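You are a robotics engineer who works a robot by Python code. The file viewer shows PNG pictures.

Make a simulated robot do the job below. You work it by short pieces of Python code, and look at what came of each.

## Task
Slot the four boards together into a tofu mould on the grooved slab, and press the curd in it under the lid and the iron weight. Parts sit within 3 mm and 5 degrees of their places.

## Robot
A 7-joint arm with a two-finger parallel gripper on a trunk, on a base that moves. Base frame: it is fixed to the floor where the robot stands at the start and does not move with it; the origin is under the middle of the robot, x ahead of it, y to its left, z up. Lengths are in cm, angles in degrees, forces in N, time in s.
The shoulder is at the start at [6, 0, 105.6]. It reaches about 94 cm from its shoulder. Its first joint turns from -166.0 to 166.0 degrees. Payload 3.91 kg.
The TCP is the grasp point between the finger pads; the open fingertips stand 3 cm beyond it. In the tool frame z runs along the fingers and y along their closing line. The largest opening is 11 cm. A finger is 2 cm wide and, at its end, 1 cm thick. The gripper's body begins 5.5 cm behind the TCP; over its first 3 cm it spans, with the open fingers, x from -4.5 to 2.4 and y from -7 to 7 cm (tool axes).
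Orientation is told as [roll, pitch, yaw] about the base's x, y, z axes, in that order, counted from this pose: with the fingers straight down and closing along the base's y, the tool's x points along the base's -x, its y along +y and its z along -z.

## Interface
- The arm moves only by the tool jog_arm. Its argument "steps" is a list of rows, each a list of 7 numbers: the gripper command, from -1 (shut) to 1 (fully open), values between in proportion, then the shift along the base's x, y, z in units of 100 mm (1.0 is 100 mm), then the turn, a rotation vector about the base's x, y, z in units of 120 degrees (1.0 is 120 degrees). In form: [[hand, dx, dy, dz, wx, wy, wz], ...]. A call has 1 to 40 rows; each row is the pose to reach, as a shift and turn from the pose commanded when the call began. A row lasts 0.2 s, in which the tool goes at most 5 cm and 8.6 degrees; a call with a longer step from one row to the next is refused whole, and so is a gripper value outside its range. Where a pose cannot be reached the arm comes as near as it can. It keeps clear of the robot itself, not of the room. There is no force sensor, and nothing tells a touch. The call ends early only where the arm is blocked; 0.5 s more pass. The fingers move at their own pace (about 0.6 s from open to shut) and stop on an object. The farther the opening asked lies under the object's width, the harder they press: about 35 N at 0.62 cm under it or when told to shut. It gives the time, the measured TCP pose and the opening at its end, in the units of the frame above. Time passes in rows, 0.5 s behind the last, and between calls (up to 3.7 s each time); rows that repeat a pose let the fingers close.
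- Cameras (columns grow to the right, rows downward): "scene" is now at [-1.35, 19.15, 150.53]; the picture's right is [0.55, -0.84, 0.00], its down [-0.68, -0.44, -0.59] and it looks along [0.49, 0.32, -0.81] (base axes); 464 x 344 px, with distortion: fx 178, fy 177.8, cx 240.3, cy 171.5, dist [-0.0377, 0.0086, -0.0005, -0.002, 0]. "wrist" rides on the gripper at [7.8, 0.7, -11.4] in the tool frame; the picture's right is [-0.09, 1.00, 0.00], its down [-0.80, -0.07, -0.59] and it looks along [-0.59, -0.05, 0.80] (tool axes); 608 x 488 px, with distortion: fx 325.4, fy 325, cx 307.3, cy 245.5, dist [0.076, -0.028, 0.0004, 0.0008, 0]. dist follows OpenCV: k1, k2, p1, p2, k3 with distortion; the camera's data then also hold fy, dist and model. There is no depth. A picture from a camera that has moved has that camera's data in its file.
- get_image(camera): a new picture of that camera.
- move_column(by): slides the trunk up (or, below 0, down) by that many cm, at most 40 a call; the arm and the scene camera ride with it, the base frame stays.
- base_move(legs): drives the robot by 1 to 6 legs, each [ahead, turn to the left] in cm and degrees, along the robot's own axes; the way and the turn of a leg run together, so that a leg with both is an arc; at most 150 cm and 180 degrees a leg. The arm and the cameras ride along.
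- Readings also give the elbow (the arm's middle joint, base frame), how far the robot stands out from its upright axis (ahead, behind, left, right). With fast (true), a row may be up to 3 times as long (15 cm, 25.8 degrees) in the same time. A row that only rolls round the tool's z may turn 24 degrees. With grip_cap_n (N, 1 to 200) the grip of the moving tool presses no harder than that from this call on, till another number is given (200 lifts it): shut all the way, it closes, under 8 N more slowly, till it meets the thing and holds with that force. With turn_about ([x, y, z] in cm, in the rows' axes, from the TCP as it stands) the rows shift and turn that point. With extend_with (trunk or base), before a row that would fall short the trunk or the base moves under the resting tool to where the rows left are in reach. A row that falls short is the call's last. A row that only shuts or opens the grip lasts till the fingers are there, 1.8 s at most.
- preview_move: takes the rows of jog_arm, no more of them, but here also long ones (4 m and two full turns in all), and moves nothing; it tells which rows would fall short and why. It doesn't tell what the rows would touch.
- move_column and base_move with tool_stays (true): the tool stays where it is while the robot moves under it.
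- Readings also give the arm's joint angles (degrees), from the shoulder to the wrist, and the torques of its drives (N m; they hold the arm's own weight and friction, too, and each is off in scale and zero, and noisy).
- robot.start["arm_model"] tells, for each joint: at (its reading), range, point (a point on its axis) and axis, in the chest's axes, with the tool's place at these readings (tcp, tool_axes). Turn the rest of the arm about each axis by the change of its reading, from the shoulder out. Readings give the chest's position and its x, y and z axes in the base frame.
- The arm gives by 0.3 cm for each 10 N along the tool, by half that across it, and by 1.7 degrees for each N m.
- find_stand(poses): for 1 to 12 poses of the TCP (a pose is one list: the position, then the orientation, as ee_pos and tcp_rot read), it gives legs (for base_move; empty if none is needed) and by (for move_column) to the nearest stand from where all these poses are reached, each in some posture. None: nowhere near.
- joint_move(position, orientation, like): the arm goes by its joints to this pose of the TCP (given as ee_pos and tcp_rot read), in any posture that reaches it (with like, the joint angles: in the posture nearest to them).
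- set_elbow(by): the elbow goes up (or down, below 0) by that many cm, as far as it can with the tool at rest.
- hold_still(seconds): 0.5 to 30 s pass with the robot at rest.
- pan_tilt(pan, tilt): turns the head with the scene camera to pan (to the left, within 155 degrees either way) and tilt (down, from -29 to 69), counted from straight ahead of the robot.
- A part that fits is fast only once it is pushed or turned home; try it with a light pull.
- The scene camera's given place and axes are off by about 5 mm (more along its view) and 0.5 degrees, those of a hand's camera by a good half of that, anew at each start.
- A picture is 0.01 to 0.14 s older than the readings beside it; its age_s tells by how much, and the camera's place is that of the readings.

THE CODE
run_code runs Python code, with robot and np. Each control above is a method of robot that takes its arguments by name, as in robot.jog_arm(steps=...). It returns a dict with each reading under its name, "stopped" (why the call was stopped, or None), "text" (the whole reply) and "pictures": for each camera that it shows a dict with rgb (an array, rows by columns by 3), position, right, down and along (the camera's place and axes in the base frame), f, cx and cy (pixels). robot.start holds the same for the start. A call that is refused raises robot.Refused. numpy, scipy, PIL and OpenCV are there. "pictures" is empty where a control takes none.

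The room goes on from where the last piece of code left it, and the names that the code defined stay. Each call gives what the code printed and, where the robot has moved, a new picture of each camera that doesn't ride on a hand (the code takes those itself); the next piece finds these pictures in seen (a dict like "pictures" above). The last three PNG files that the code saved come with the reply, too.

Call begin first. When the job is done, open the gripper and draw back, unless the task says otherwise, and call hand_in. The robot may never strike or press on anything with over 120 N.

Request:
begin()

```text
The code runs in /workdir/runs/start0.
time_s: 0.0
ee_pos: [-12.56, 37.81, 104.91]
tcp_rot: [0.0, 0.0, 0.0]
opening: 11.02
joint angles: [-98.6, 11.8, 19.7, 113.1, -4.8, 55.8, 120.7]
joint torques: [-0.29, -16.54, 1.97, -10.43, 0.02, -0.04, -0.02]
elbow: [2.97, 10.84, 142.12]
trunk travel left (down, up): [-50.1, 10.9]
robot x, y, heading: [0.12, -0.2, 0.0]
stands out: [25.0, 25.0, 44.8, 25.8]
chest position: [0.02, 0.08, 105.65]
chest axes: [[1.0, 0.0, 0.0], [0.0, 1.0, -0.0002], [0.0, 0.0002, 1.0]]
head pan, tilt: [33.2, 53.9]
at 0 s; pictures: scene
```

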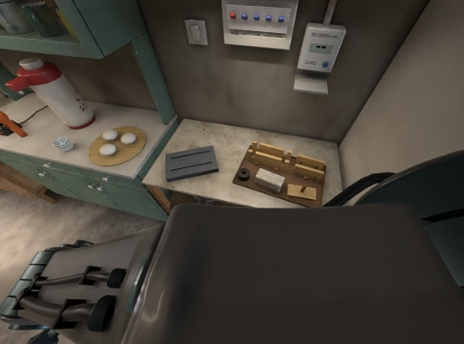

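```python
import json, cv2
from PIL import Image
s=robot.start
for k,v in s.items():
    if k!='pictures': print(k, v)
for k,p in s['pictures'].items():
    print(k,{a:b for a,b in p.items() if a!='rgb'})
im=s['pictures']['scene']['rgb']
Image.fromarray(im[110:230,140:360]).resize((1320,720),Image.BICUBIC).save('a.png')
```

```text
stopped None
text time_s: 0.0
ee_pos: [-12.56, 37.81, 104.91]
tcp_rot: [0.0, 0.0, 0.0]
opening: 11.02
joint angles: [-98.6, 11.8, 19.7, 113.1, -4.8, 55.8, 120.7]
joint torques: [-0.29, -16.54, 1.97, -10.43, 0.02, -0.04, -0.02]
elbow: [2.97, 10.84, 142.12]
trunk travel left (down, up): [-50.1, 10.9]
robot x, y, heading: [0.12, -0.2, 0.0]
stands out: [25.0, 25.0, 44.8, 25.8]
chest position: [0.02, 0.08, 105.65]
chest axes: [[1.0, 0.0, 0.0], [0.0, 1.0, -0.0002], [0.0, 0.0002, 1.0]]
head pan, tilt: [33.2, 53.9]
time_s 0.0
ee_pos [-12.56, 37.81, 104.91]
tcp_rot [0.0, 0.0, 0.0]
opening 11.02
joint angles [-98.6, 11.8, 19.7, 113.1, -4.8, 55.8, 120.7]
joint torques [-0.29, -16.54, 1.97, -10.43, 0.02, -0.04, -0.02]
elbow [2.97, 10.84, 142.12]
trunk travel left (down, up) [-50.1, 10.9]
robot x, y, heading [0.12, -0.2, 0.0]
stands out [25.0, 25.0, 44.8, 25.8]
chest position [0.02, 0.08, 105.65]
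chest axes [[1.0, 0.0, 0.0], [0.0, 1.0, -0.0002], [0.0, 0.0002, 1.0]]
head pan, tilt [33.2, 53.9]
arm_model {'at': [-98.63, 11.78, 19.75, 113.13, -4.78, 55.85, 120.68], 'range': [[-164.0, 164.0], [-84.0, 118.0], [-147.0, 147.0], [2.0, 147.0], [-164.0, 164.0], [-115.0, 115.0], [-172.0, 172.0]], 'point': [[6.0, -0.02, -15.99], [6.01, -0.02, 0.01], [5.66, 2.28, 11.17], [3.06, 10.9, 36.48], [-2.48, 20.85, 33.31], [-12.53, 37.79, 19.96], [-12.53, 37.79, 12.96]], 'axis': [[0.0, 0.0002, -1.0], [-0.9887, -0.15, 0.0], [-0.0306, 0.2017, 0.979], [-0.8809, -0.4682, 0.0689], [-0.4223, 0.7119, -0.5612], [-0.86, -0.5102, 0.0], [-0.0001, 0.0002, -1.0]], 'slides': [False, False, False, False, False, False, False], 'tcp': [-12.53, 37.79, -0.54], 'tool_axes': [[-1.0, 0.0, 0.0001], [0.0, 1.0, 0.0002], [-0.0001, 0.0002, -1.0]]}
scene {'position': array([ -1.35,  19.15, 150.53]), 'right': array([ 5.476e-01, -8.367e-01,  2.000e-04]), 'down': array([-0.6762, -0.4427, -0.5889]), 'along': array([ 0.4929,  0.3224, -0.8082]), 'f': 178.0, 'cx': 240.3, 'cy': 171.5, 'fy': 177.8, 'dist': array([-0.0377,  0.0086, -0.0005, -0.002 ,  0.    ]), 'model': 'radial', 'age_s': 0.079}
wrist {'position': array([-20.33,  38.42, 116.53]), 'right': array([ 0.0871,  0.9962, -0.0029]), 'down': array([ 0.8009, -0.0683,  0.5949]), 'along': array([ 0.5924, -0.054 , -0.8038]), 'f': 325.4, 'cx': 307.3, 'cy': 245.5, 'fy': 325.0, 'dist': array([ 0.076 , -0.028 ,  0.0004,  0.0008,  0.    ]), 'model': 'radial', 'age_s': 0.08}
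at 0 s; pictures: a.png
```

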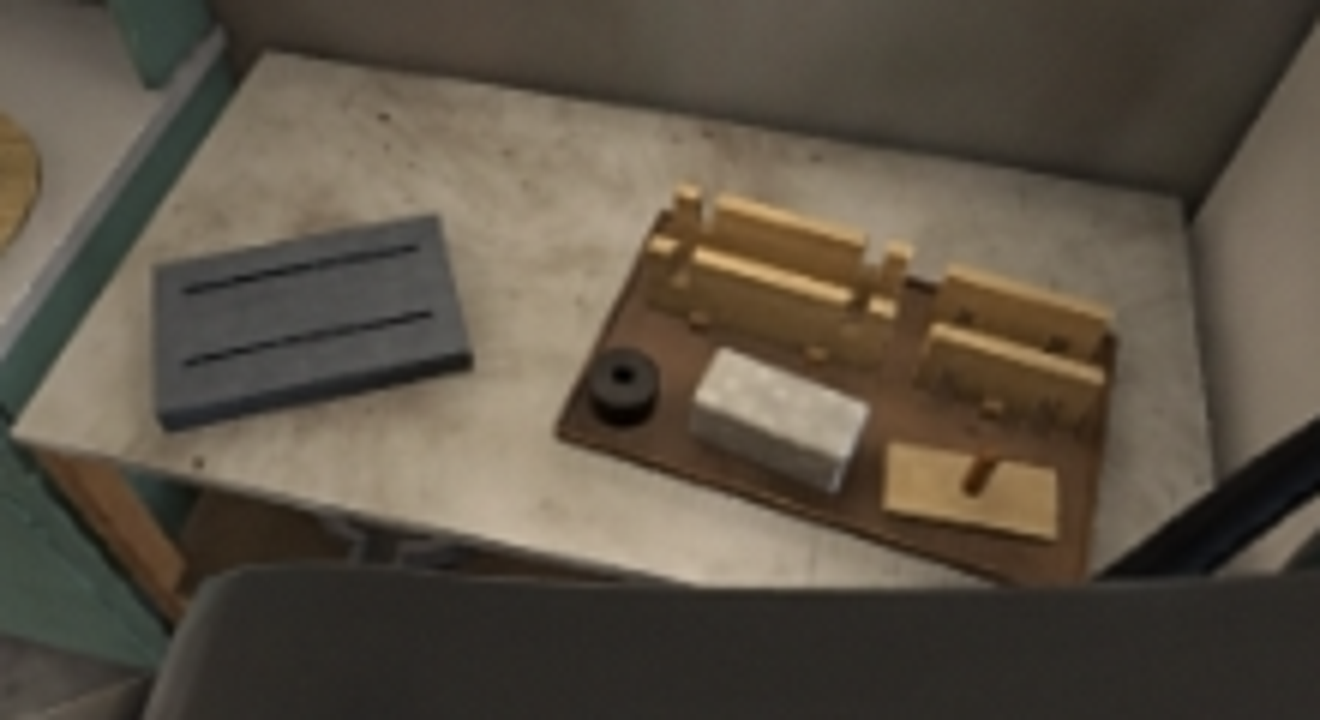

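```python
from scipy.spatial.transform import Rotation as Rot
def ray(p,u,v):
    K=np.array([[p['f'],0,p['cx']],[0,p.get('fy',p['f']),p['cy']],[0,0,1]])
    x=cv2.undistortPoints(np.array([[[u,v]]],float),K,np.array(p['dist'],float))[0,0]
    d=np.array(p['right'])*x[0]+np.array(p['down'])*x[1]+np.array(p['along'])
    return np.array(p['position'],float),d/np.linalg.norm(d)
def onz(p,u,v,z):
    o,d=ray(p,u,v); return o+d*(z-o[2])/d[2]
def proj(p,P):
    P=np.atleast_2d(np.array(P,float))-np.array(p['position'])
    C=np.stack([P@p['right'],P@p['down'],P@p['along']],1)
    K=np.array([[p['f'],0,p['cx']],[0,p.get('fy',p['f']),p['cy']],[0,0,1]])
    return cv2.projectPoints(C,np.zeros(3),np.zeros(3),K,np.array(p['dist'],float))[0][:,0]
def tri(obs):
    A=np.zeros((3,3));b=np.zeros(3);rs=[]
    for p,u,v in obs:
        o,d=ray(p,u,v);M=np.eye(3)-np.outer(d,d);A+=M;b+=M@o;rs.append((o,M))
    X=np.linalg.solve(A,b)
    return X,[round(float(np.linalg.norm(M@(X-o))),2) for o,M in rs]
def save(p,name,box=None,sc=2):
    im=p['rgb'] if isinstance(p,dict) else p
    if box: im=im[box[1]:box[3],box[0]:box[2]]
    Image.fromarray(im).resize((int(im.shape[1]*sc),int(im.shape[0]*sc)),Image.BICUBIC).save(name)
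np.set_printoptions(precision=2,suppress=True)
r=robot.get_image(camera='wrist'); print(r['text'])
save(r['pictures']['wrist'],'w.png')
p=s['pictures']['scene']
for z in (70,75,80):
  print(z,[onz(p,u,v,z) for u,v in [(184.5,119),(337,143),(142,182),(191,163),(280,175)]])
```

```text
taken
70 [array([ 64.9, 110.3,  70. ]), array([100.89,  11.57,  70.  ]), array([12.76, 91.86, 70.  ]), array([37.2 , 78.57, 70.  ]), array([57.79, 31.57, 70.  ])]
75 [array([ 60.79, 104.65,  75.  ]), array([94.55, 12.04, 75.  ]), array([11.88, 87.35, 75.  ]), array([34.8 , 74.88, 75.  ]), array([54.12, 30.8 , 75.  ])]
80 [array([56.67, 98.99, 80.  ]), array([88.2 , 12.51, 80.  ]), array([11.  , 82.83, 80.  ]), array([32.41, 71.19, 80.  ]), array([50.45, 30.03, 80.  ])]
at 0 s; pictures: w.png
```

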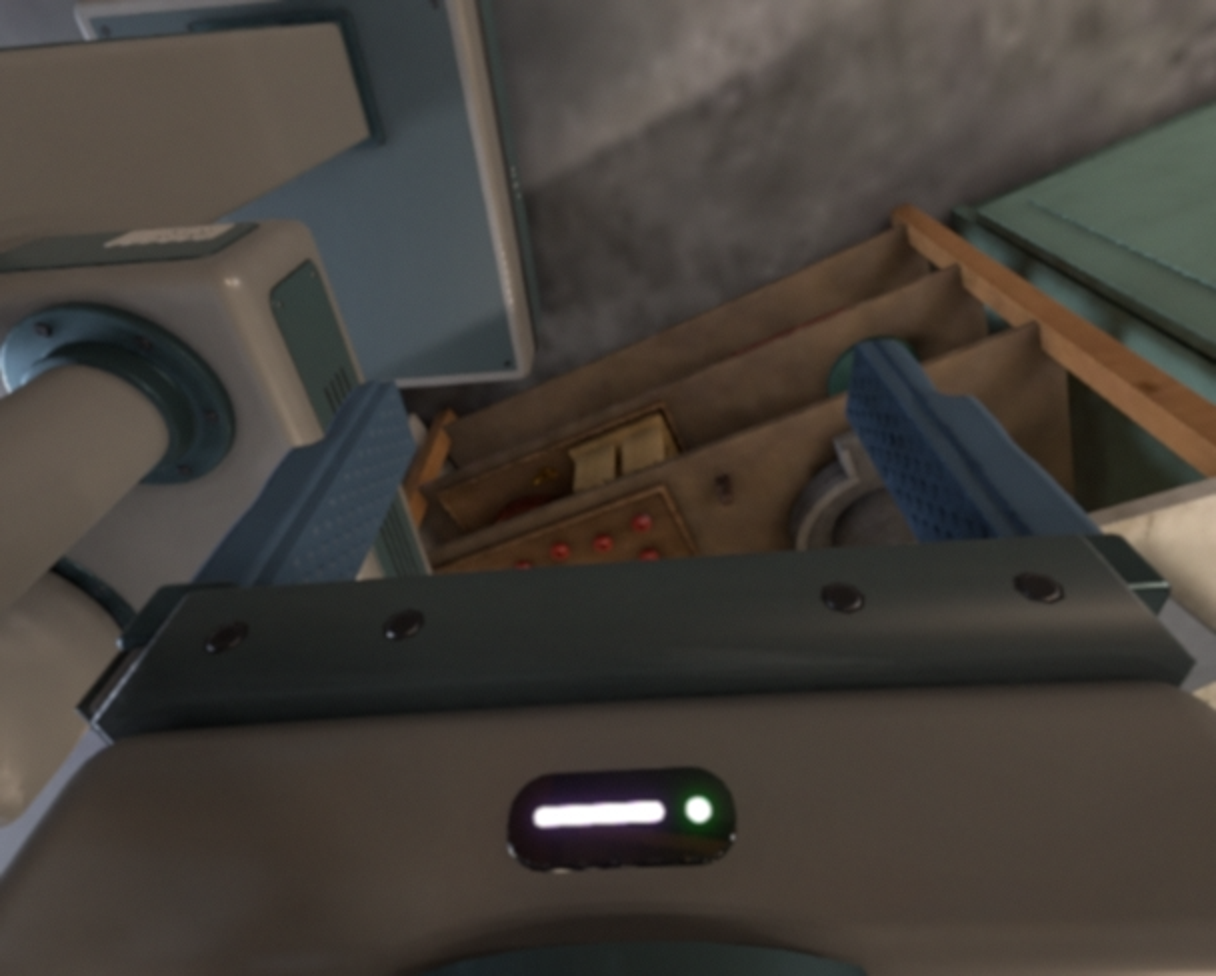

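```python
ims=[]
for pan,tilt in [(90,45),(150,45),(-40,40),(-120,45)]:
    r=robot.pan_tilt(pan=pan,tilt=tilt)
    p=robot.get_image(camera='scene')['pictures']['scene']; ims.append(p)
    print(p['position'],p['along'])
big=np.vstack([np.hstack([ims[0]['rgb'],ims[1]['rgb']]),np.hstack([ims[2]['rgb'],ims[3]['rgb']])])
save(big,'a.png',sc=1.6)
r=robot.pan_tilt(pan=33,tilt=54)
```

```text
[ -7.66  23.41 151.77] [ 0.    0.71 -0.71]
[-14.92  19.22 151.77] [-0.61  0.35 -0.71]
[ -0.94   9.38 152.53] [ 0.59 -0.49 -0.64]
[-11.86   7.77 151.78] [-0.35 -0.61 -0.71]
at 11 s; pictures: scene, a.png
```

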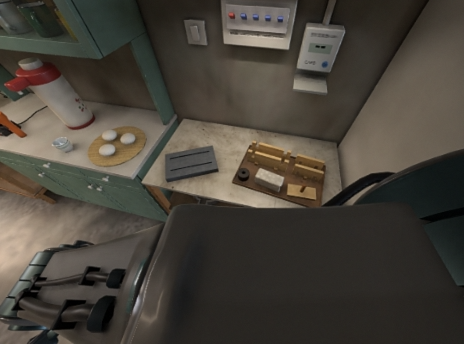

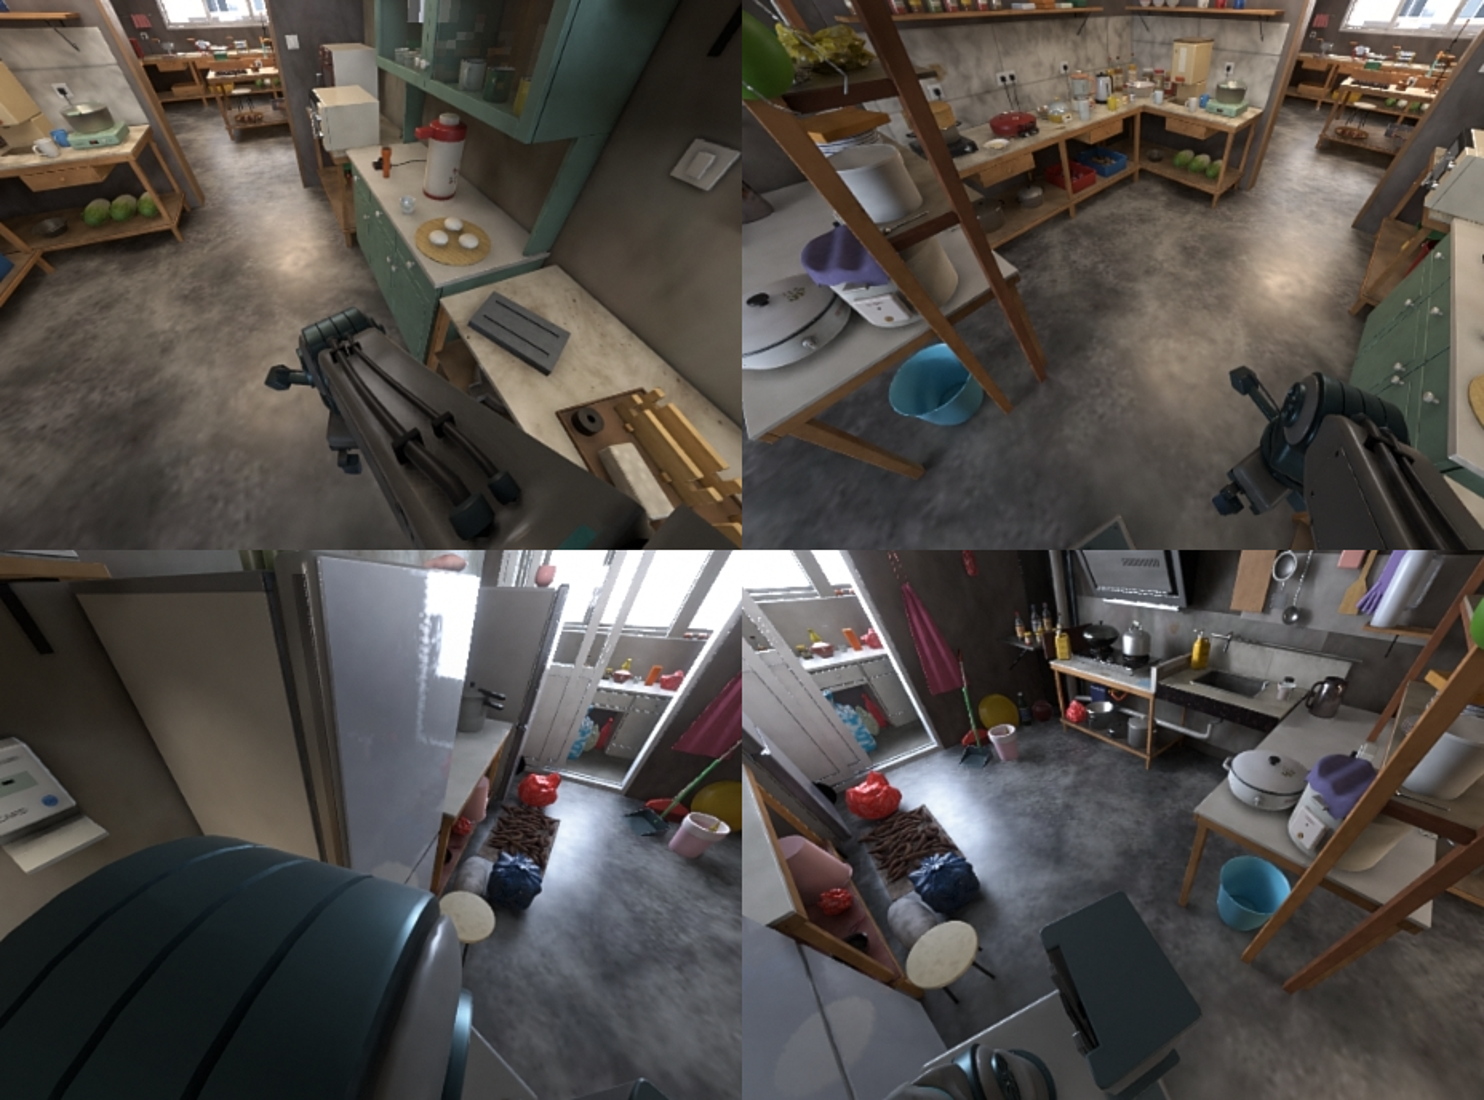

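```python
R0=np.diag([-1.,1,-1])
def RM(rpy): return Rot.from_euler('xyz',rpy,degrees=True).as_matrix()
S={'pos':np.array(r['ee_pos'],float),'R':RM(r['tcp_rot']),'g':1.0,'last':r}
def sync(r):
    S['pos']=np.array(r['ee_pos'],float);S['R']=RM(r['tcp_rot']);S['last']=r
def gv(op): return float(np.clip(op/11*2-1,-1,1))
def brief(r):
    print('t',r['time_s'],'pos',r['ee_pos'],'rot',r['tcp_rot'],'op',r['opening'],'stop',r['stopped'],'\n  q',r['joint angles'],'tau',r['joint torques'])
def move(pos=None,rpy=None,g=None,step=3.0,astep=6.0,hold=0,quiet=False,**kw):
    p0=S['pos'].copy();Ra=S['R'].copy()
    p1=p0 if pos is None else np.array(pos,float)
    Rb=Ra if rpy is None else RM(rpy)
    if g is not None: S['g']=g
    rv=Rot.from_matrix(Rb@Ra.T).as_rotvec(degrees=True)
    n=int(max(1,np.ceil(np.linalg.norm(p1-p0)/step),np.ceil(np.linalg.norm(rv)/astep)))
    ts=list(np.arange(1,n+1)/n)+[1.0]*hold
    t0=0
    while ts:
        ch,ts=ts[:40],ts[40:]
        rows=[[S['g']]+list((p1-p0)*(t-t0)/10)+list(rv*(t-t0)/120) for t in ch]
        r=robot.jog_arm(steps=[[float(x) for x in row] for row in rows],**kw)
        S['last']=r
        if r['stopped']:
            print('STOPPED',r['text']); sync(r); return r
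        t0=ch[-1]
    S['pos']=p1;S['R']=Rb
    if not quiet: brief(r)
    return r
PIC={}
def shot(name,cam='wrist',sc=2,file=True):
    p=robot.get_image(camera=cam)['pictures'][cam]; PIC[name]=p
    p['ee']=np.array(S['last']['ee_pos']);p['rot']=np.array(S['last']['tcp_rot'])
    if file: save(p,name+'.png',sc=sc)
    return p
r=move([20,45,110],[0,0,20],step=4)
r=move([45,35,110],[0,0,20],step=4)
print(r['text'])
shot('w1')
```

```text
t 13.5 pos [19.9, 45.1, 110.07] rot [-0.1, 0.2, 20.0] op 11.02 stop None 
  q [-65.9, 15.5, 8.4, 98.7, -2.2, 66.3, 54.8] tau [-0.31, -19.27, 1.78, -10.96, -0.04, -0.12, 0.02]
t 15.3 pos [45.04, 34.96, 110.3] rot [0.0, 0.2, 20.0] op 11.02 stop None 
  q [-43.3, 23.0, -2.2, 86.9, 1.1, 70.4, 20.9] tau [-0.66, -22.94, 0.4, -11.52, -0.09, -0.11, 0.03]
time_s: 15.3
ee_pos: [45.04, 34.96, 110.3]
tcp_rot: [0.0, 0.2, 20.0]
opening: 11.02
joint angles: [-43.3, 23.0, -2.2, 86.9, 1.1, 70.4, 20.9]
joint torques: [-0.66, -22.94, 0.4, -11.52, -0.09, -0.11, 0.03]
elbow: [19.37, 12.68, 139.23]
joints allow a turn about the tool's z of: [200.0, -240.0]
trunk travel left (down, up): [-50.1, 10.9]
robot x, y, heading: [0.12, -0.2, 0.0]
stands out: [50.7, 25.0, 41.9, 25.8]
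chest position: [0.01, 0.1, 105.63]
chest axes: [[1.0, -0.0001, 0.0002], [0.0001, 1.0, -0.0004], [-0.0002, 0.0004, 1.0]]
head pan, tilt: [33.0, 53.9]
at 15 s; pictures: scene, w1.png
```

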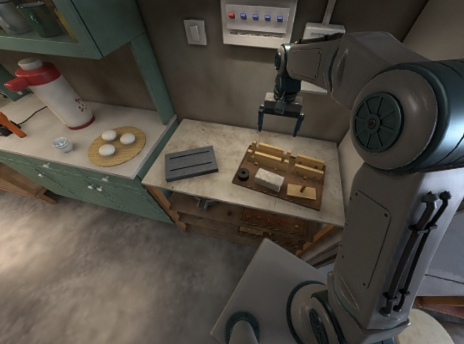

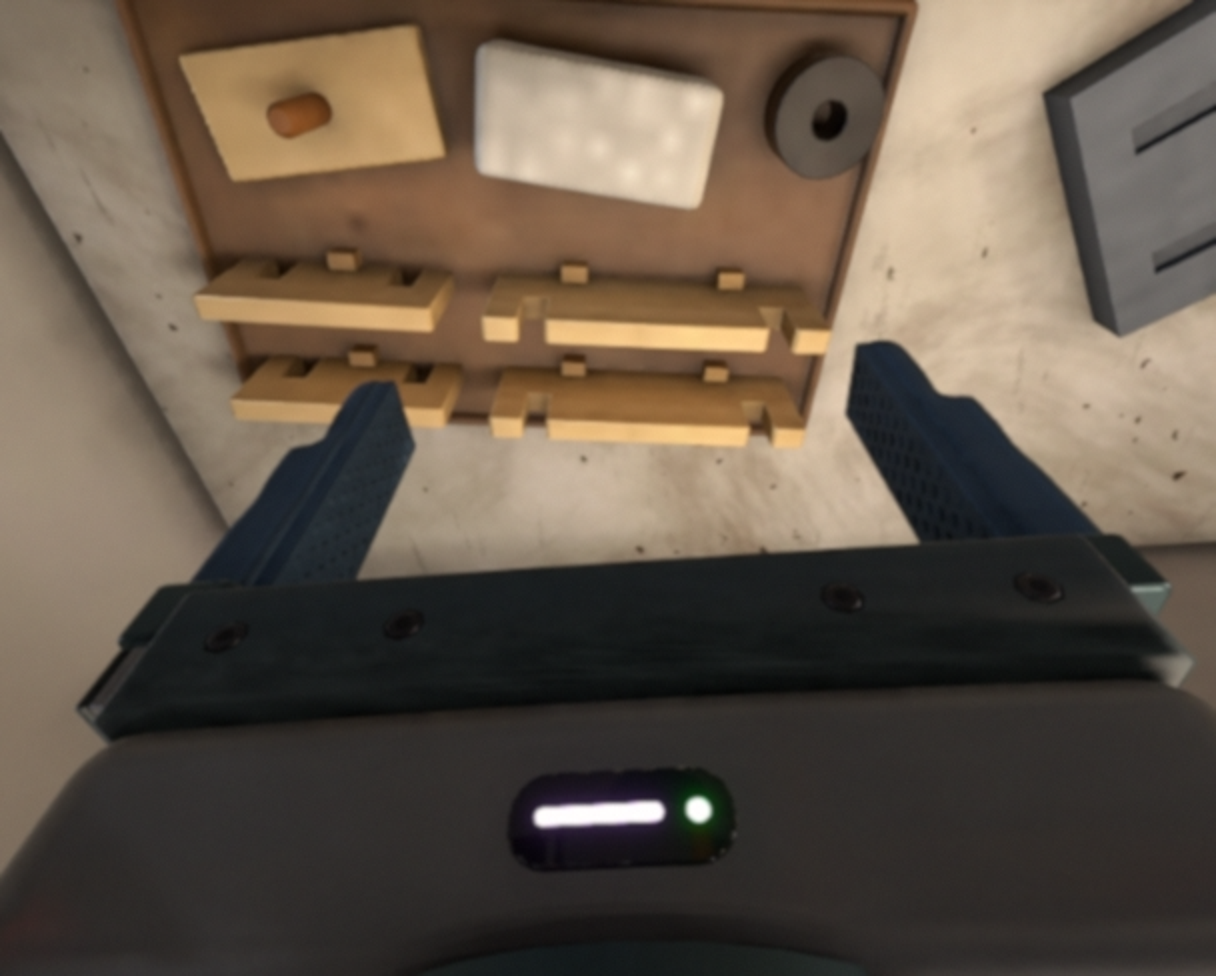

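```python
ps=s['pictures']['scene'];w1=PIC['w1']
print(tri([(ps,140+623/6-.5,110+376/6-.5),(w1,829/2-.5,118/2-.5)]))
print(tri([(ps,140+470/6-.5,110+352/6-.5),(w1,1068/2-.5,93/2-.5)]))
r=move([28,52,110],[0,0,20],step=4)
shot('w2')
```

```text
(array([39.17, 44.02, 84.82]), [0.02, 0.02])
(array([35.47, 55.74, 83.11]), [0.27, 0.27])
t 17.1 pos [27.85, 51.86, 110.15] rot [-0.2, 0.0, 19.8] op 11.02 stop None 
  q [-64.8, 29.1, 3.7, 77.5, -1.9, 73.7, 48.7] tau [-0.33, -25.7, 1.25, -10.95, 0.07, -0.08, -0.09]
at 17 s; pictures: scene, w2.png
```

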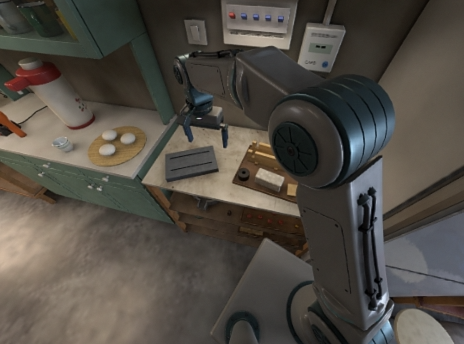

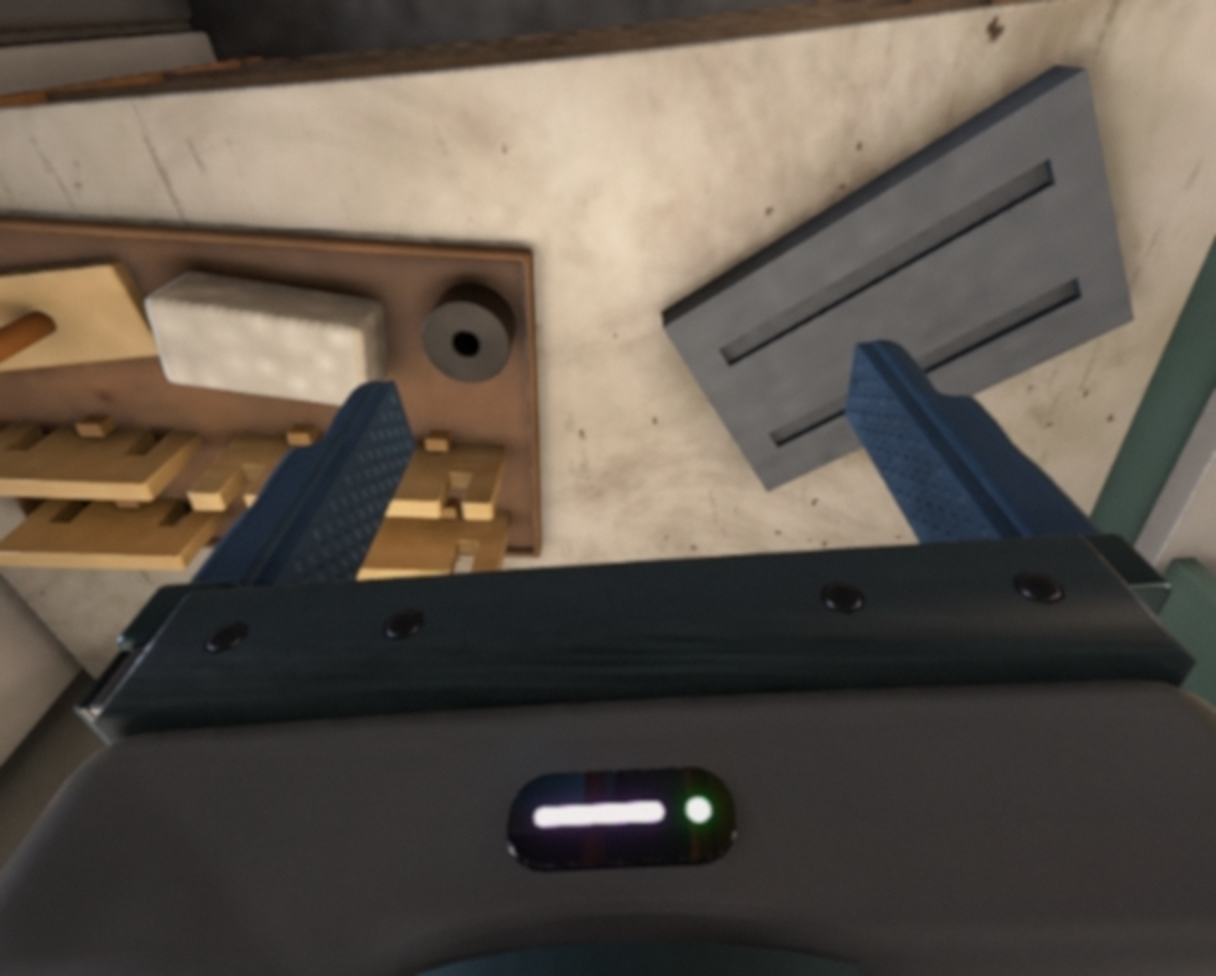

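```python
w2=PIC['w2']
def U(x,sc=2): return (x+.5)/sc-.5
def o2(p,u,v,sc=2): return (p,U(u,sc),U(v,sc))
print('weight',tri([o2(w1,829,118),o2(w2,465,343)]))
print('speck',tri([o2(w1,984,253),o2(w2,654,421)]))
print('slab c',tri([o2(w1,1119,337),o2(w2,769,491)]))
print('tray c',tri([o2(w1,916,2),o2(w2,532,250)]))
for n,(u,v) in dict(s1=(665,326),s2=(1086,69),s3=(1132,320),s4=(769,491),g1a=(725,356),g1b=(1051,172),g2a=(775,438),g2b=(1079,290)).items():
    print(n,onz(w2,U(u),U(v),83))
for n,(u,v) in dict(e1=(0,108),e2=(600,64),e3=(1040,3)).items():
    print(n,onz(w2,U(u),U(v),80))
for n,(u,v) in dict(L1a=(484,328),L1b=(828,340),L2a=(492,426),L2b=(803,436),S1a=(198,307),S1b=(434,320),S2a=(235,410),S2b=(446,416)).items():
    print(n,onz(w1,U(u),U(v),89))
print([onz(ps,u,v,80) for u,v in [(184.5,119),(337,143),(142,182)]])
```

```text
weight (array([39.32, 44.91, 82.15]), [0.03, 0.03])
speck (array([43.95, 59.18, 77.96]), [0.01, 0.01])
slab c (array([46.21, 69.05, 80.57]), [0.04, 0.04])
tray c (array([33.67, 47.88, 78.63]), [0.05, 0.05])
s1 [34.6 56.8 83. ]
s2 [17.31 72.48 83.  ]
s3 [27.41 83.52 83.  ]
s4 [44.7  67.95 83.  ]
g1a [35.53 61.08 83.  ]
g1b [21.59 73.81 83.  ]
g2a [40.37 66.56 83.  ]
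g2b [26.6  79.37 83.  ]
e1 [33.64 19.19 80.  ]
e2 [23.03 49.7  80.  ]
e3 [15.29 70.21 80.  ]
L1a [52.2  29.68 89.  ]
L1b [48.19 47.37 89.  ]
L2a [57.99 30.96 89.  ]
L2b [53.97 48.64 89.  ]
S1a [54.97 15.72 89.  ]
S1b [52.46 27.13 89.  ]
S2a [60.73 17.01 89.  ]
S2b [58.02 28.33 89.  ]
[array([56.67, 98.99, 80.  ]), array([88.2 , 12.51, 80.  ]), array([11.  , 82.83, 80.  ])]
at 17 s; pictures: none, as the robot has not moved
```

```python
print('stool',onz(ims[3],124,253,40),'shelf legs',onz(ims[3],314,255,0),onz(ims[3],342,274,0),onz(ims[1],165,256,0),onz(ims[1],188,237,0))
print('fridge',onz(ims[3],128,318,0))
r=move([40,12,110],[0,0,0],step=4)
r=robot.base_move(legs=[[-22,0]]); print(r['text']); sync(r)
```

```text
stool [ 29.76 -63.31  40.  ] shelf legs [-91.82  -8.09   0.  ] [-99.98  13.67   0.  ] [-91.84  -7.97   0.  ] [-98.29  13.88   0.  ]
fridge [ 47.03 -40.67   0.  ]
t 19.7 pos [40.02, 12.04, 110.03] rot [0.2, 0.0, 0.2] op 11.02 stop None 
  q [-33.7, -0.6, -14.3, 118.6, 0.0, 61.9, 19.2] tau [-0.41, -11.37, 1.47, -11.12, -0.06, 0.03, -0.01]
time_s: 21.6
ee_pos: [18.49, 12.19, 110.15]
tcp_rot: [0.1, -0.1, 0.4]
opening: 11.02
joint angles: [-33.8, -0.6, -14.3, 118.5, -0.2, 61.9, 19.5]
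joint torques: [-0.33, -12.15, 1.05, -10.91, 0.03, -0.06, 0.0]
elbow: [-12.39, 1.15, 143.54]
trunk travel left (down, up): [-50.1, 10.9]
robot x, y, heading: [-21.92, -0.05, 0.3]
stands out: [45.3, 25.0, 27.7, 25.8]
chest position: [-21.56, -0.01, 105.71]
chest axes: [[1.0, 0.0041, 0.0003], [-0.0041, 1.0, -0.0001], [-0.0003, 0.0001, 1.0]]
head pan, tilt: [33.1, 53.9]
at 22 s; pictures: scene
```

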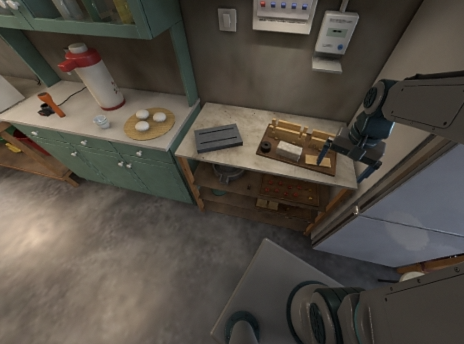

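```python
r=robot.base_move(legs=[[0,84.5],[25,0],[0,-64.8]]); print(r['text']); sync(r)
```

```text
time_s: 29.8
ee_pos: [14.2, 49.85, 110.15]
tcp_rot: [0.0, -0.1, 19.8]
opening: 11.02
joint angles: [-33.7, -0.7, -14.2, 118.5, -0.2, 62.0, 19.5]
joint torques: [-0.59, -12.74, 1.42, -10.59, -0.04, -0.1, 0.04]
elbow: [-11.34, 28.96, 143.55]
trunk travel left (down, up): [-50.1, 10.9]
robot x, y, heading: [-19.67, 25.4, 19.6]
stands out: [45.3, 25.0, 27.7, 25.8]
chest position: [-19.45, 25.14, 105.53]
chest axes: [[0.9416, 0.3367, 0.0], [-0.3367, 0.9416, -0.0001], [0.0, 0.0001, 1.0]]
head pan, tilt: [33.0, 53.9]
at 30 s; pictures: scene
```

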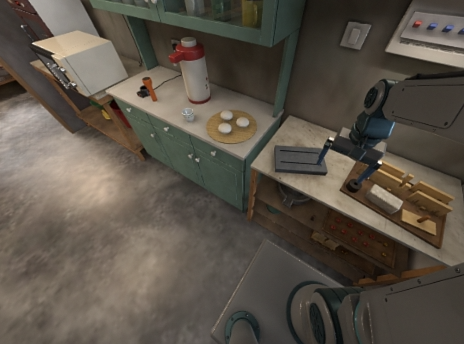

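```python
r=robot.base_move(legs=[[15,0]]); print(r['text']); sync(r)
r=robot.pan_tilt(pan=0,tilt=52)
```

```text
time_s: 31.4
ee_pos: [28.28, 54.88, 110.09]
tcp_rot: [0.0, -0.1, 19.8]
opening: 11.02
joint angles: [-33.8, -0.7, -14.2, 118.5, -0.2, 62.0, 19.5]
joint torques: [-0.11, -11.45, 1.35, -10.89, 0.01, -0.02, -0.04]
elbow: [2.99, 34.37, 143.64]
trunk travel left (down, up): [-50.1, 10.9]
robot x, y, heading: [-5.4, 30.15, 19.5]
stands out: [45.3, 25.0, 27.7, 25.8]
chest position: [-5.4, 30.12, 105.54]
chest axes: [[0.9416, 0.3366, -0.0003], [-0.3366, 0.9416, -0.0001], [0.0002, 0.0002, 1.0]]
head pan, tilt: [33.0, 53.9]
at 33 s; pictures: scene
```

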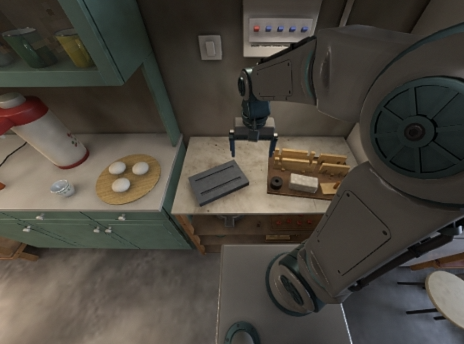

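```python
def view(name,pos,rpy,**kw):
    move(pos,rpy,hold=2,**kw); return shot(name)
view('s1',[33.5,74,96],[0,0,47.6])
view('s2',[34.5,69.5,96],[0,0,-42.4])
view('s3',[29.5,74.5,96],[0,0,137.6])
```

```text
t 35.2 pos [33.51, 73.91, 96.07] rot [0.0, 0.1, 47.8] op 11.02 stop None 
  q [-35.3, 32.8, -4.7, 96.0, 3.2, 51.4, 1.1] tau [0.04, -25.7, 0.89, -9.67, -0.06, 0.04, -0.04]
t 39.0 pos [34.49, 69.46, 95.98] rot [-0.2, -0.1, -42.7] op 11.02 stop None 
  q [-48.5, 32.1, -27.5, 102.0, 18.4, 50.6, 75.0] tau [-0.4, -22.74, -1.53, -9.9, -0.09, -0.07, 0.03]
t 45.4 pos [29.46, 74.55, 95.99] rot [0.0, 0.2, 137.8] op 11.02 stop None 
  q [-24.0, 31.2, 15.8, 100.2, -10.9, 50.1, -73.5] tau [-0.3, -24.54, 2.2, -9.74, 0.05, -0.15, 0.02]
at 45 s; pictures: scene, s1.png, s2.png, s3.png
```

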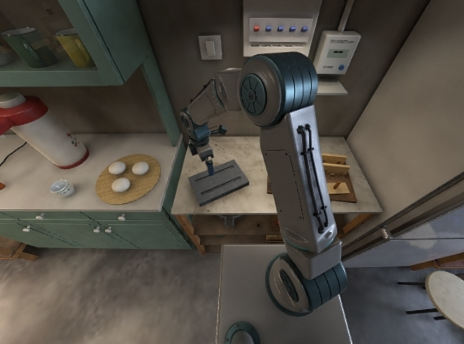

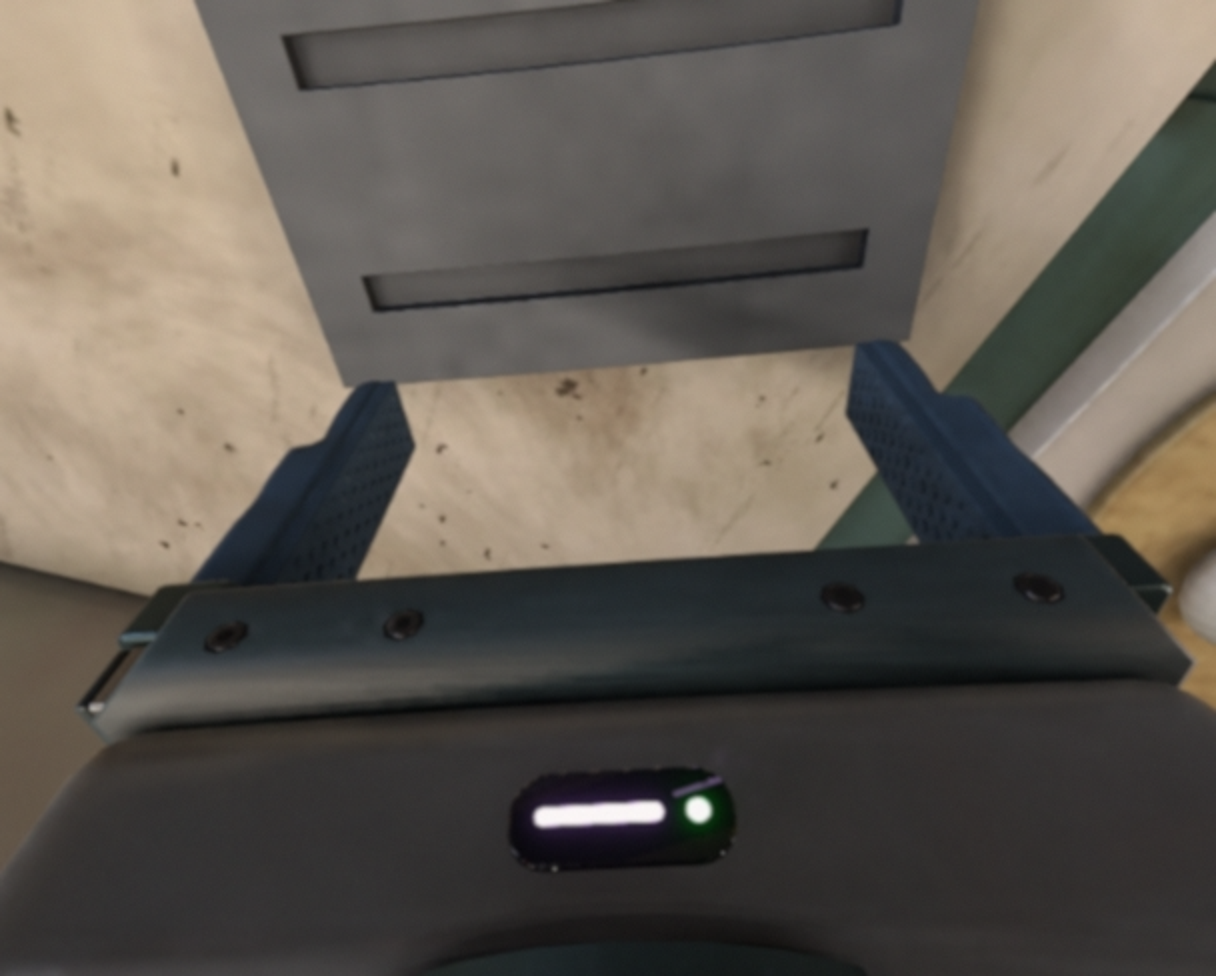

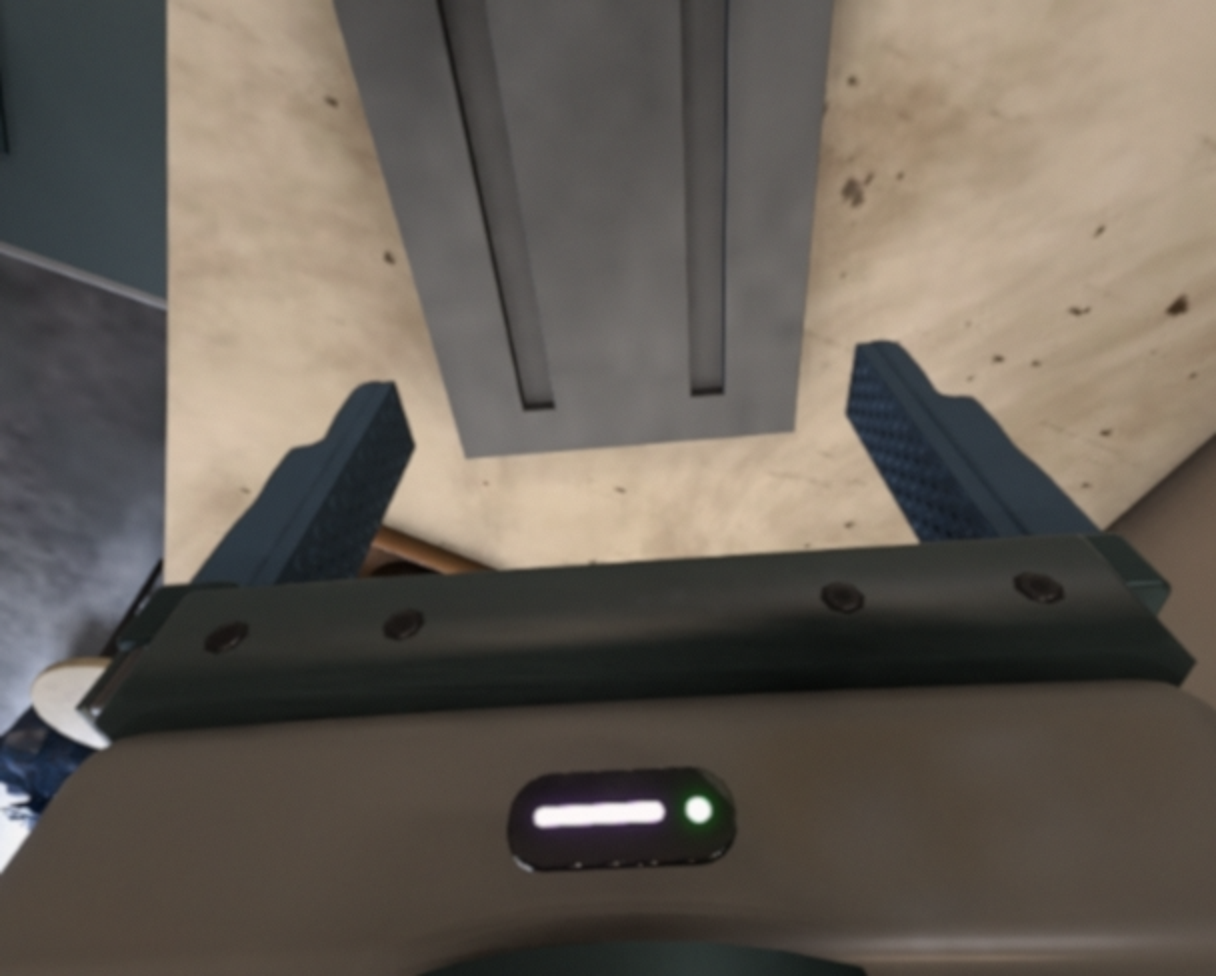

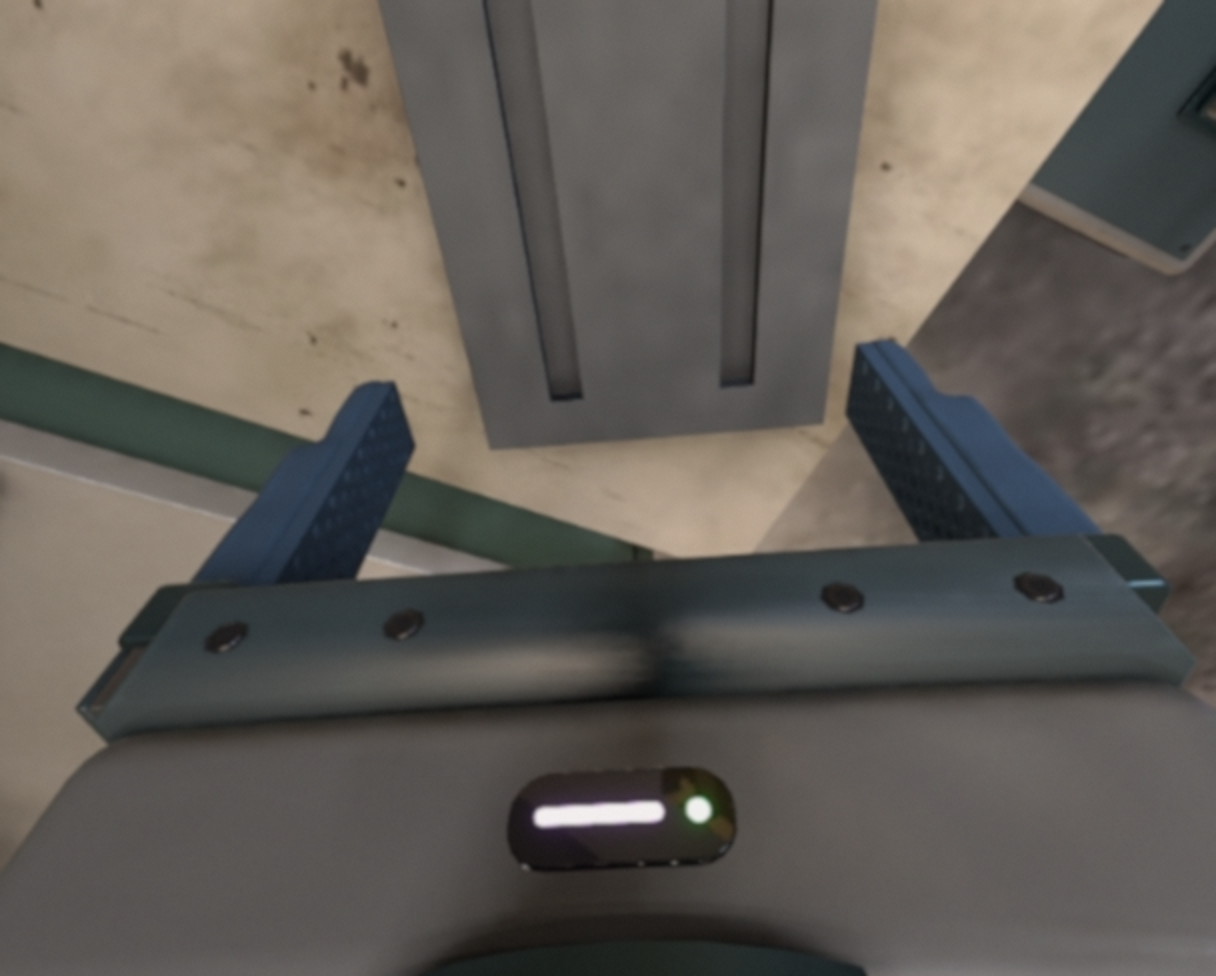

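```python
def rpy_of(R): return Rot.from_matrix(R).as_euler('xyz',degrees=True)
def tiltrpy(yaw,pitch=0,roll=0): return [roll,pitch,yaw]
def vq(name,pos,rpy):
    r=move(pos,rpy,hold=2,quiet=True); p=shot(name,file=False); print(name,r['ee_pos'],r['tcp_rot'],r['joint angles']); return p
vq('s4',[36,68,99],[0,0,137.6])
vq('s5',[33,68,99],[0,0,90])
vq('s6',[28,67,96],[0,0,47.6])
vq('s7',[33,72,93],[0,20,47.6])
vq('s8',[27,66,92],[0,-15,47.6])
vq('s9',[28,71,99],[0,0,0])
vq('s10',[28,74.5,99],[0,0,-42.4])
def sheet(names,fn,cols=3,sc=1,crop=300):
    ims=[PIC[n]['rgb'][:crop] for n in names]
    while len(ims)%cols: ims.append(np.zeros_like(ims[0]))
    save(np.vstack([np.hstack(ims[i:i+cols]) for i in range(0,len(ims),cols)]),fn,sc=sc)
sheet(['s%d'%i for i in range(4,11)],'a.png')
```

```text
s4 [36.02, 68.12, 99.12] [0.0, 0.2, 137.8] [-13.5, 27.6, 15.8, 100.4, -9.3, 53.3, -84.9]
s5 [32.89, 68.03, 99.08] [-0.1, 0.1, 89.8] [-23.0, 24.3, 6.4, 104.9, -3.6, 51.0, -39.1]
s6 [28.04, 66.96, 95.96] [-0.2, 0.0, 47.7] [-33.4, 22.2, -1.7, 114.5, 0.7, 43.5, 3.3]
s7 [32.96, 72.06, 93.01] [0.1, 20.0, 47.6] [-32.1, 43.0, -2.3, 85.1, 2.5, 71.8, 1.0]
s8 [27.1, 66.19, 91.91] [0.4, -15.0, 47.6] [-35.3, 20.5, -3.3, 128.8, 1.0, 15.7, 3.4]
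s9 [27.98, 71.07, 99.09] [-0.2, 0.0, 0.1] [-47.9, 24.0, -16.3, 106.6, 8.5, 50.7, 47.1]
s10 [27.95, 74.62, 99.0] [-0.1, -0.2, -42.5] [-55.8, 29.0, -24.5, 100.5, 14.2, 53.8, 87.6]
at 59 s; pictures: scene, a.png
```

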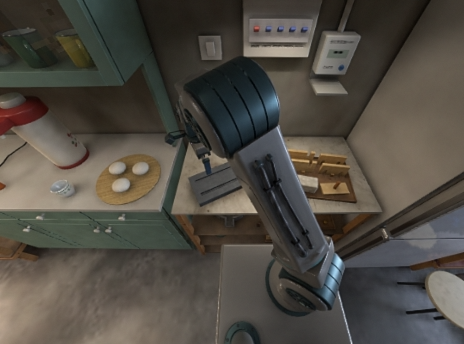

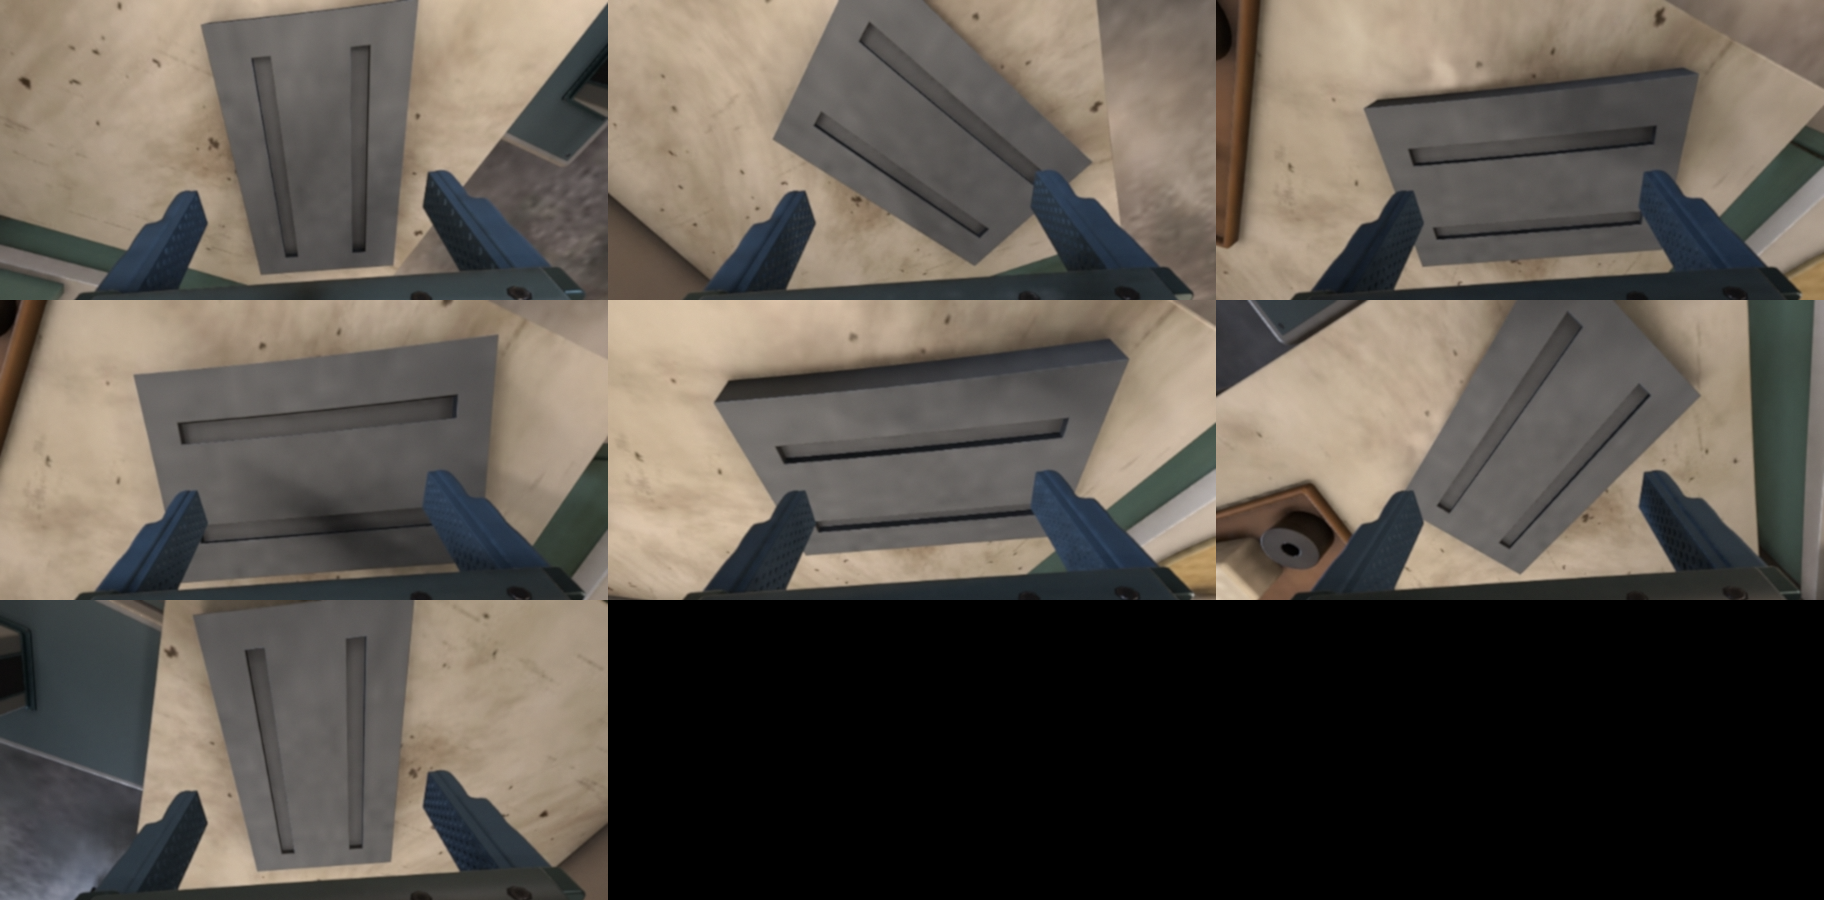

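```python
def camR(p): return np.stack([p['right'],p['down'],p['along']],1)
for n in ['s%d'%i for i in range(1,11)]:
    p=PIC[n];Rt=RM(p['rot'])@R0
    print(n,Rt.T@(p['position']-p['ee']),Rot.from_matrix(Rt.T@camR(p)).as_rotvec(degrees=True),p['position'],p['age_s'])
P=PIC
print(tri([o2(P['s1'],344,386),o2(P['s2'],794,430),(P['s4'],202,25)]))
print(tri([o2(P['s1'],909,338),o2(P['s3'],490,449),(P['s4'],261,274)]))
print(tri([o2(P['s2'],466,458),(P['s7'],135,76),(P['s8'],714-608,103)]))
print(tri([o2(P['s3'],823,423),(P['s7'],498,36),(P['s8'],1129-608,58)]))
print(tri([o2(P['s1'],284,36),(P['s7'],178,123),(P['s4'],370,45)]))
print(tri([o2(P['s1'],868,229),o2(P['s3'],582,398),(P['s10'],346,40)]))
```

```text
s1 [  7.9    0.82 -11.3 ] [-27.58 -30.15  91.4 ] [ 27.61  68.62 107.38] 0.076
s2 [  7.85   0.56 -11.44] [-27.6  -30.14  91.47] [ 29.11  75.24 107.4 ] 0.084
s3 [  7.74   0.88 -11.53] [-27.6  -30.05  91.52] [ 34.57  68.73 107.55] 0.086
s4 [  7.75   0.85 -11.41] [-27.58 -30.2   91.66] [ 41.16  62.31 110.56] 0.1
s5 [  7.84   0.8  -11.51] [-27.67 -30.1   91.42] [ 32.04  60.21 110.6 ] 0.095
s6 [  7.88   0.77 -11.55] [-27.58 -30.15  91.56] [ 22.14  61.68 107.51] 0.107
s7 [  8.07   0.87 -11.32] [-27.57 -30.29  91.41] [ 29.83  69.89 106.41] 0.103
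s8 [  7.87   0.63 -11.49] [-27.47 -30.25  91.37] [ 19.56  58.75 100.97] 0.099
s9 [  7.79   0.52 -11.35] [-27.74 -30.    91.52] [ 20.19  71.62 110.44] 0.094
s10 [  7.85   0.59 -11.49] [-27.49 -30.09  91.4 ] [ 22.54  80.4  110.46] 0.089
(array([46.  , 68.9 , 80.76]), [0.11, 0.14, 0.19])
(array([27.48, 85.52, 80.65]), [0.12, 0.11, 0.06])
(array([35.33, 57.33, 81.03]), [0.18, 0.2, 0.03])
(array([17.06, 73.61, 81.17]), [0.13, 0.16, 0.07])
(array([35.76, 61.17, 80.51]), [0.19, 0.1, 0.11])
(array([26.19, 80.31, 81.06]), [0.07, 0.23, 0.2])
at 59 s; pictures: none, as the robot has not moved
```

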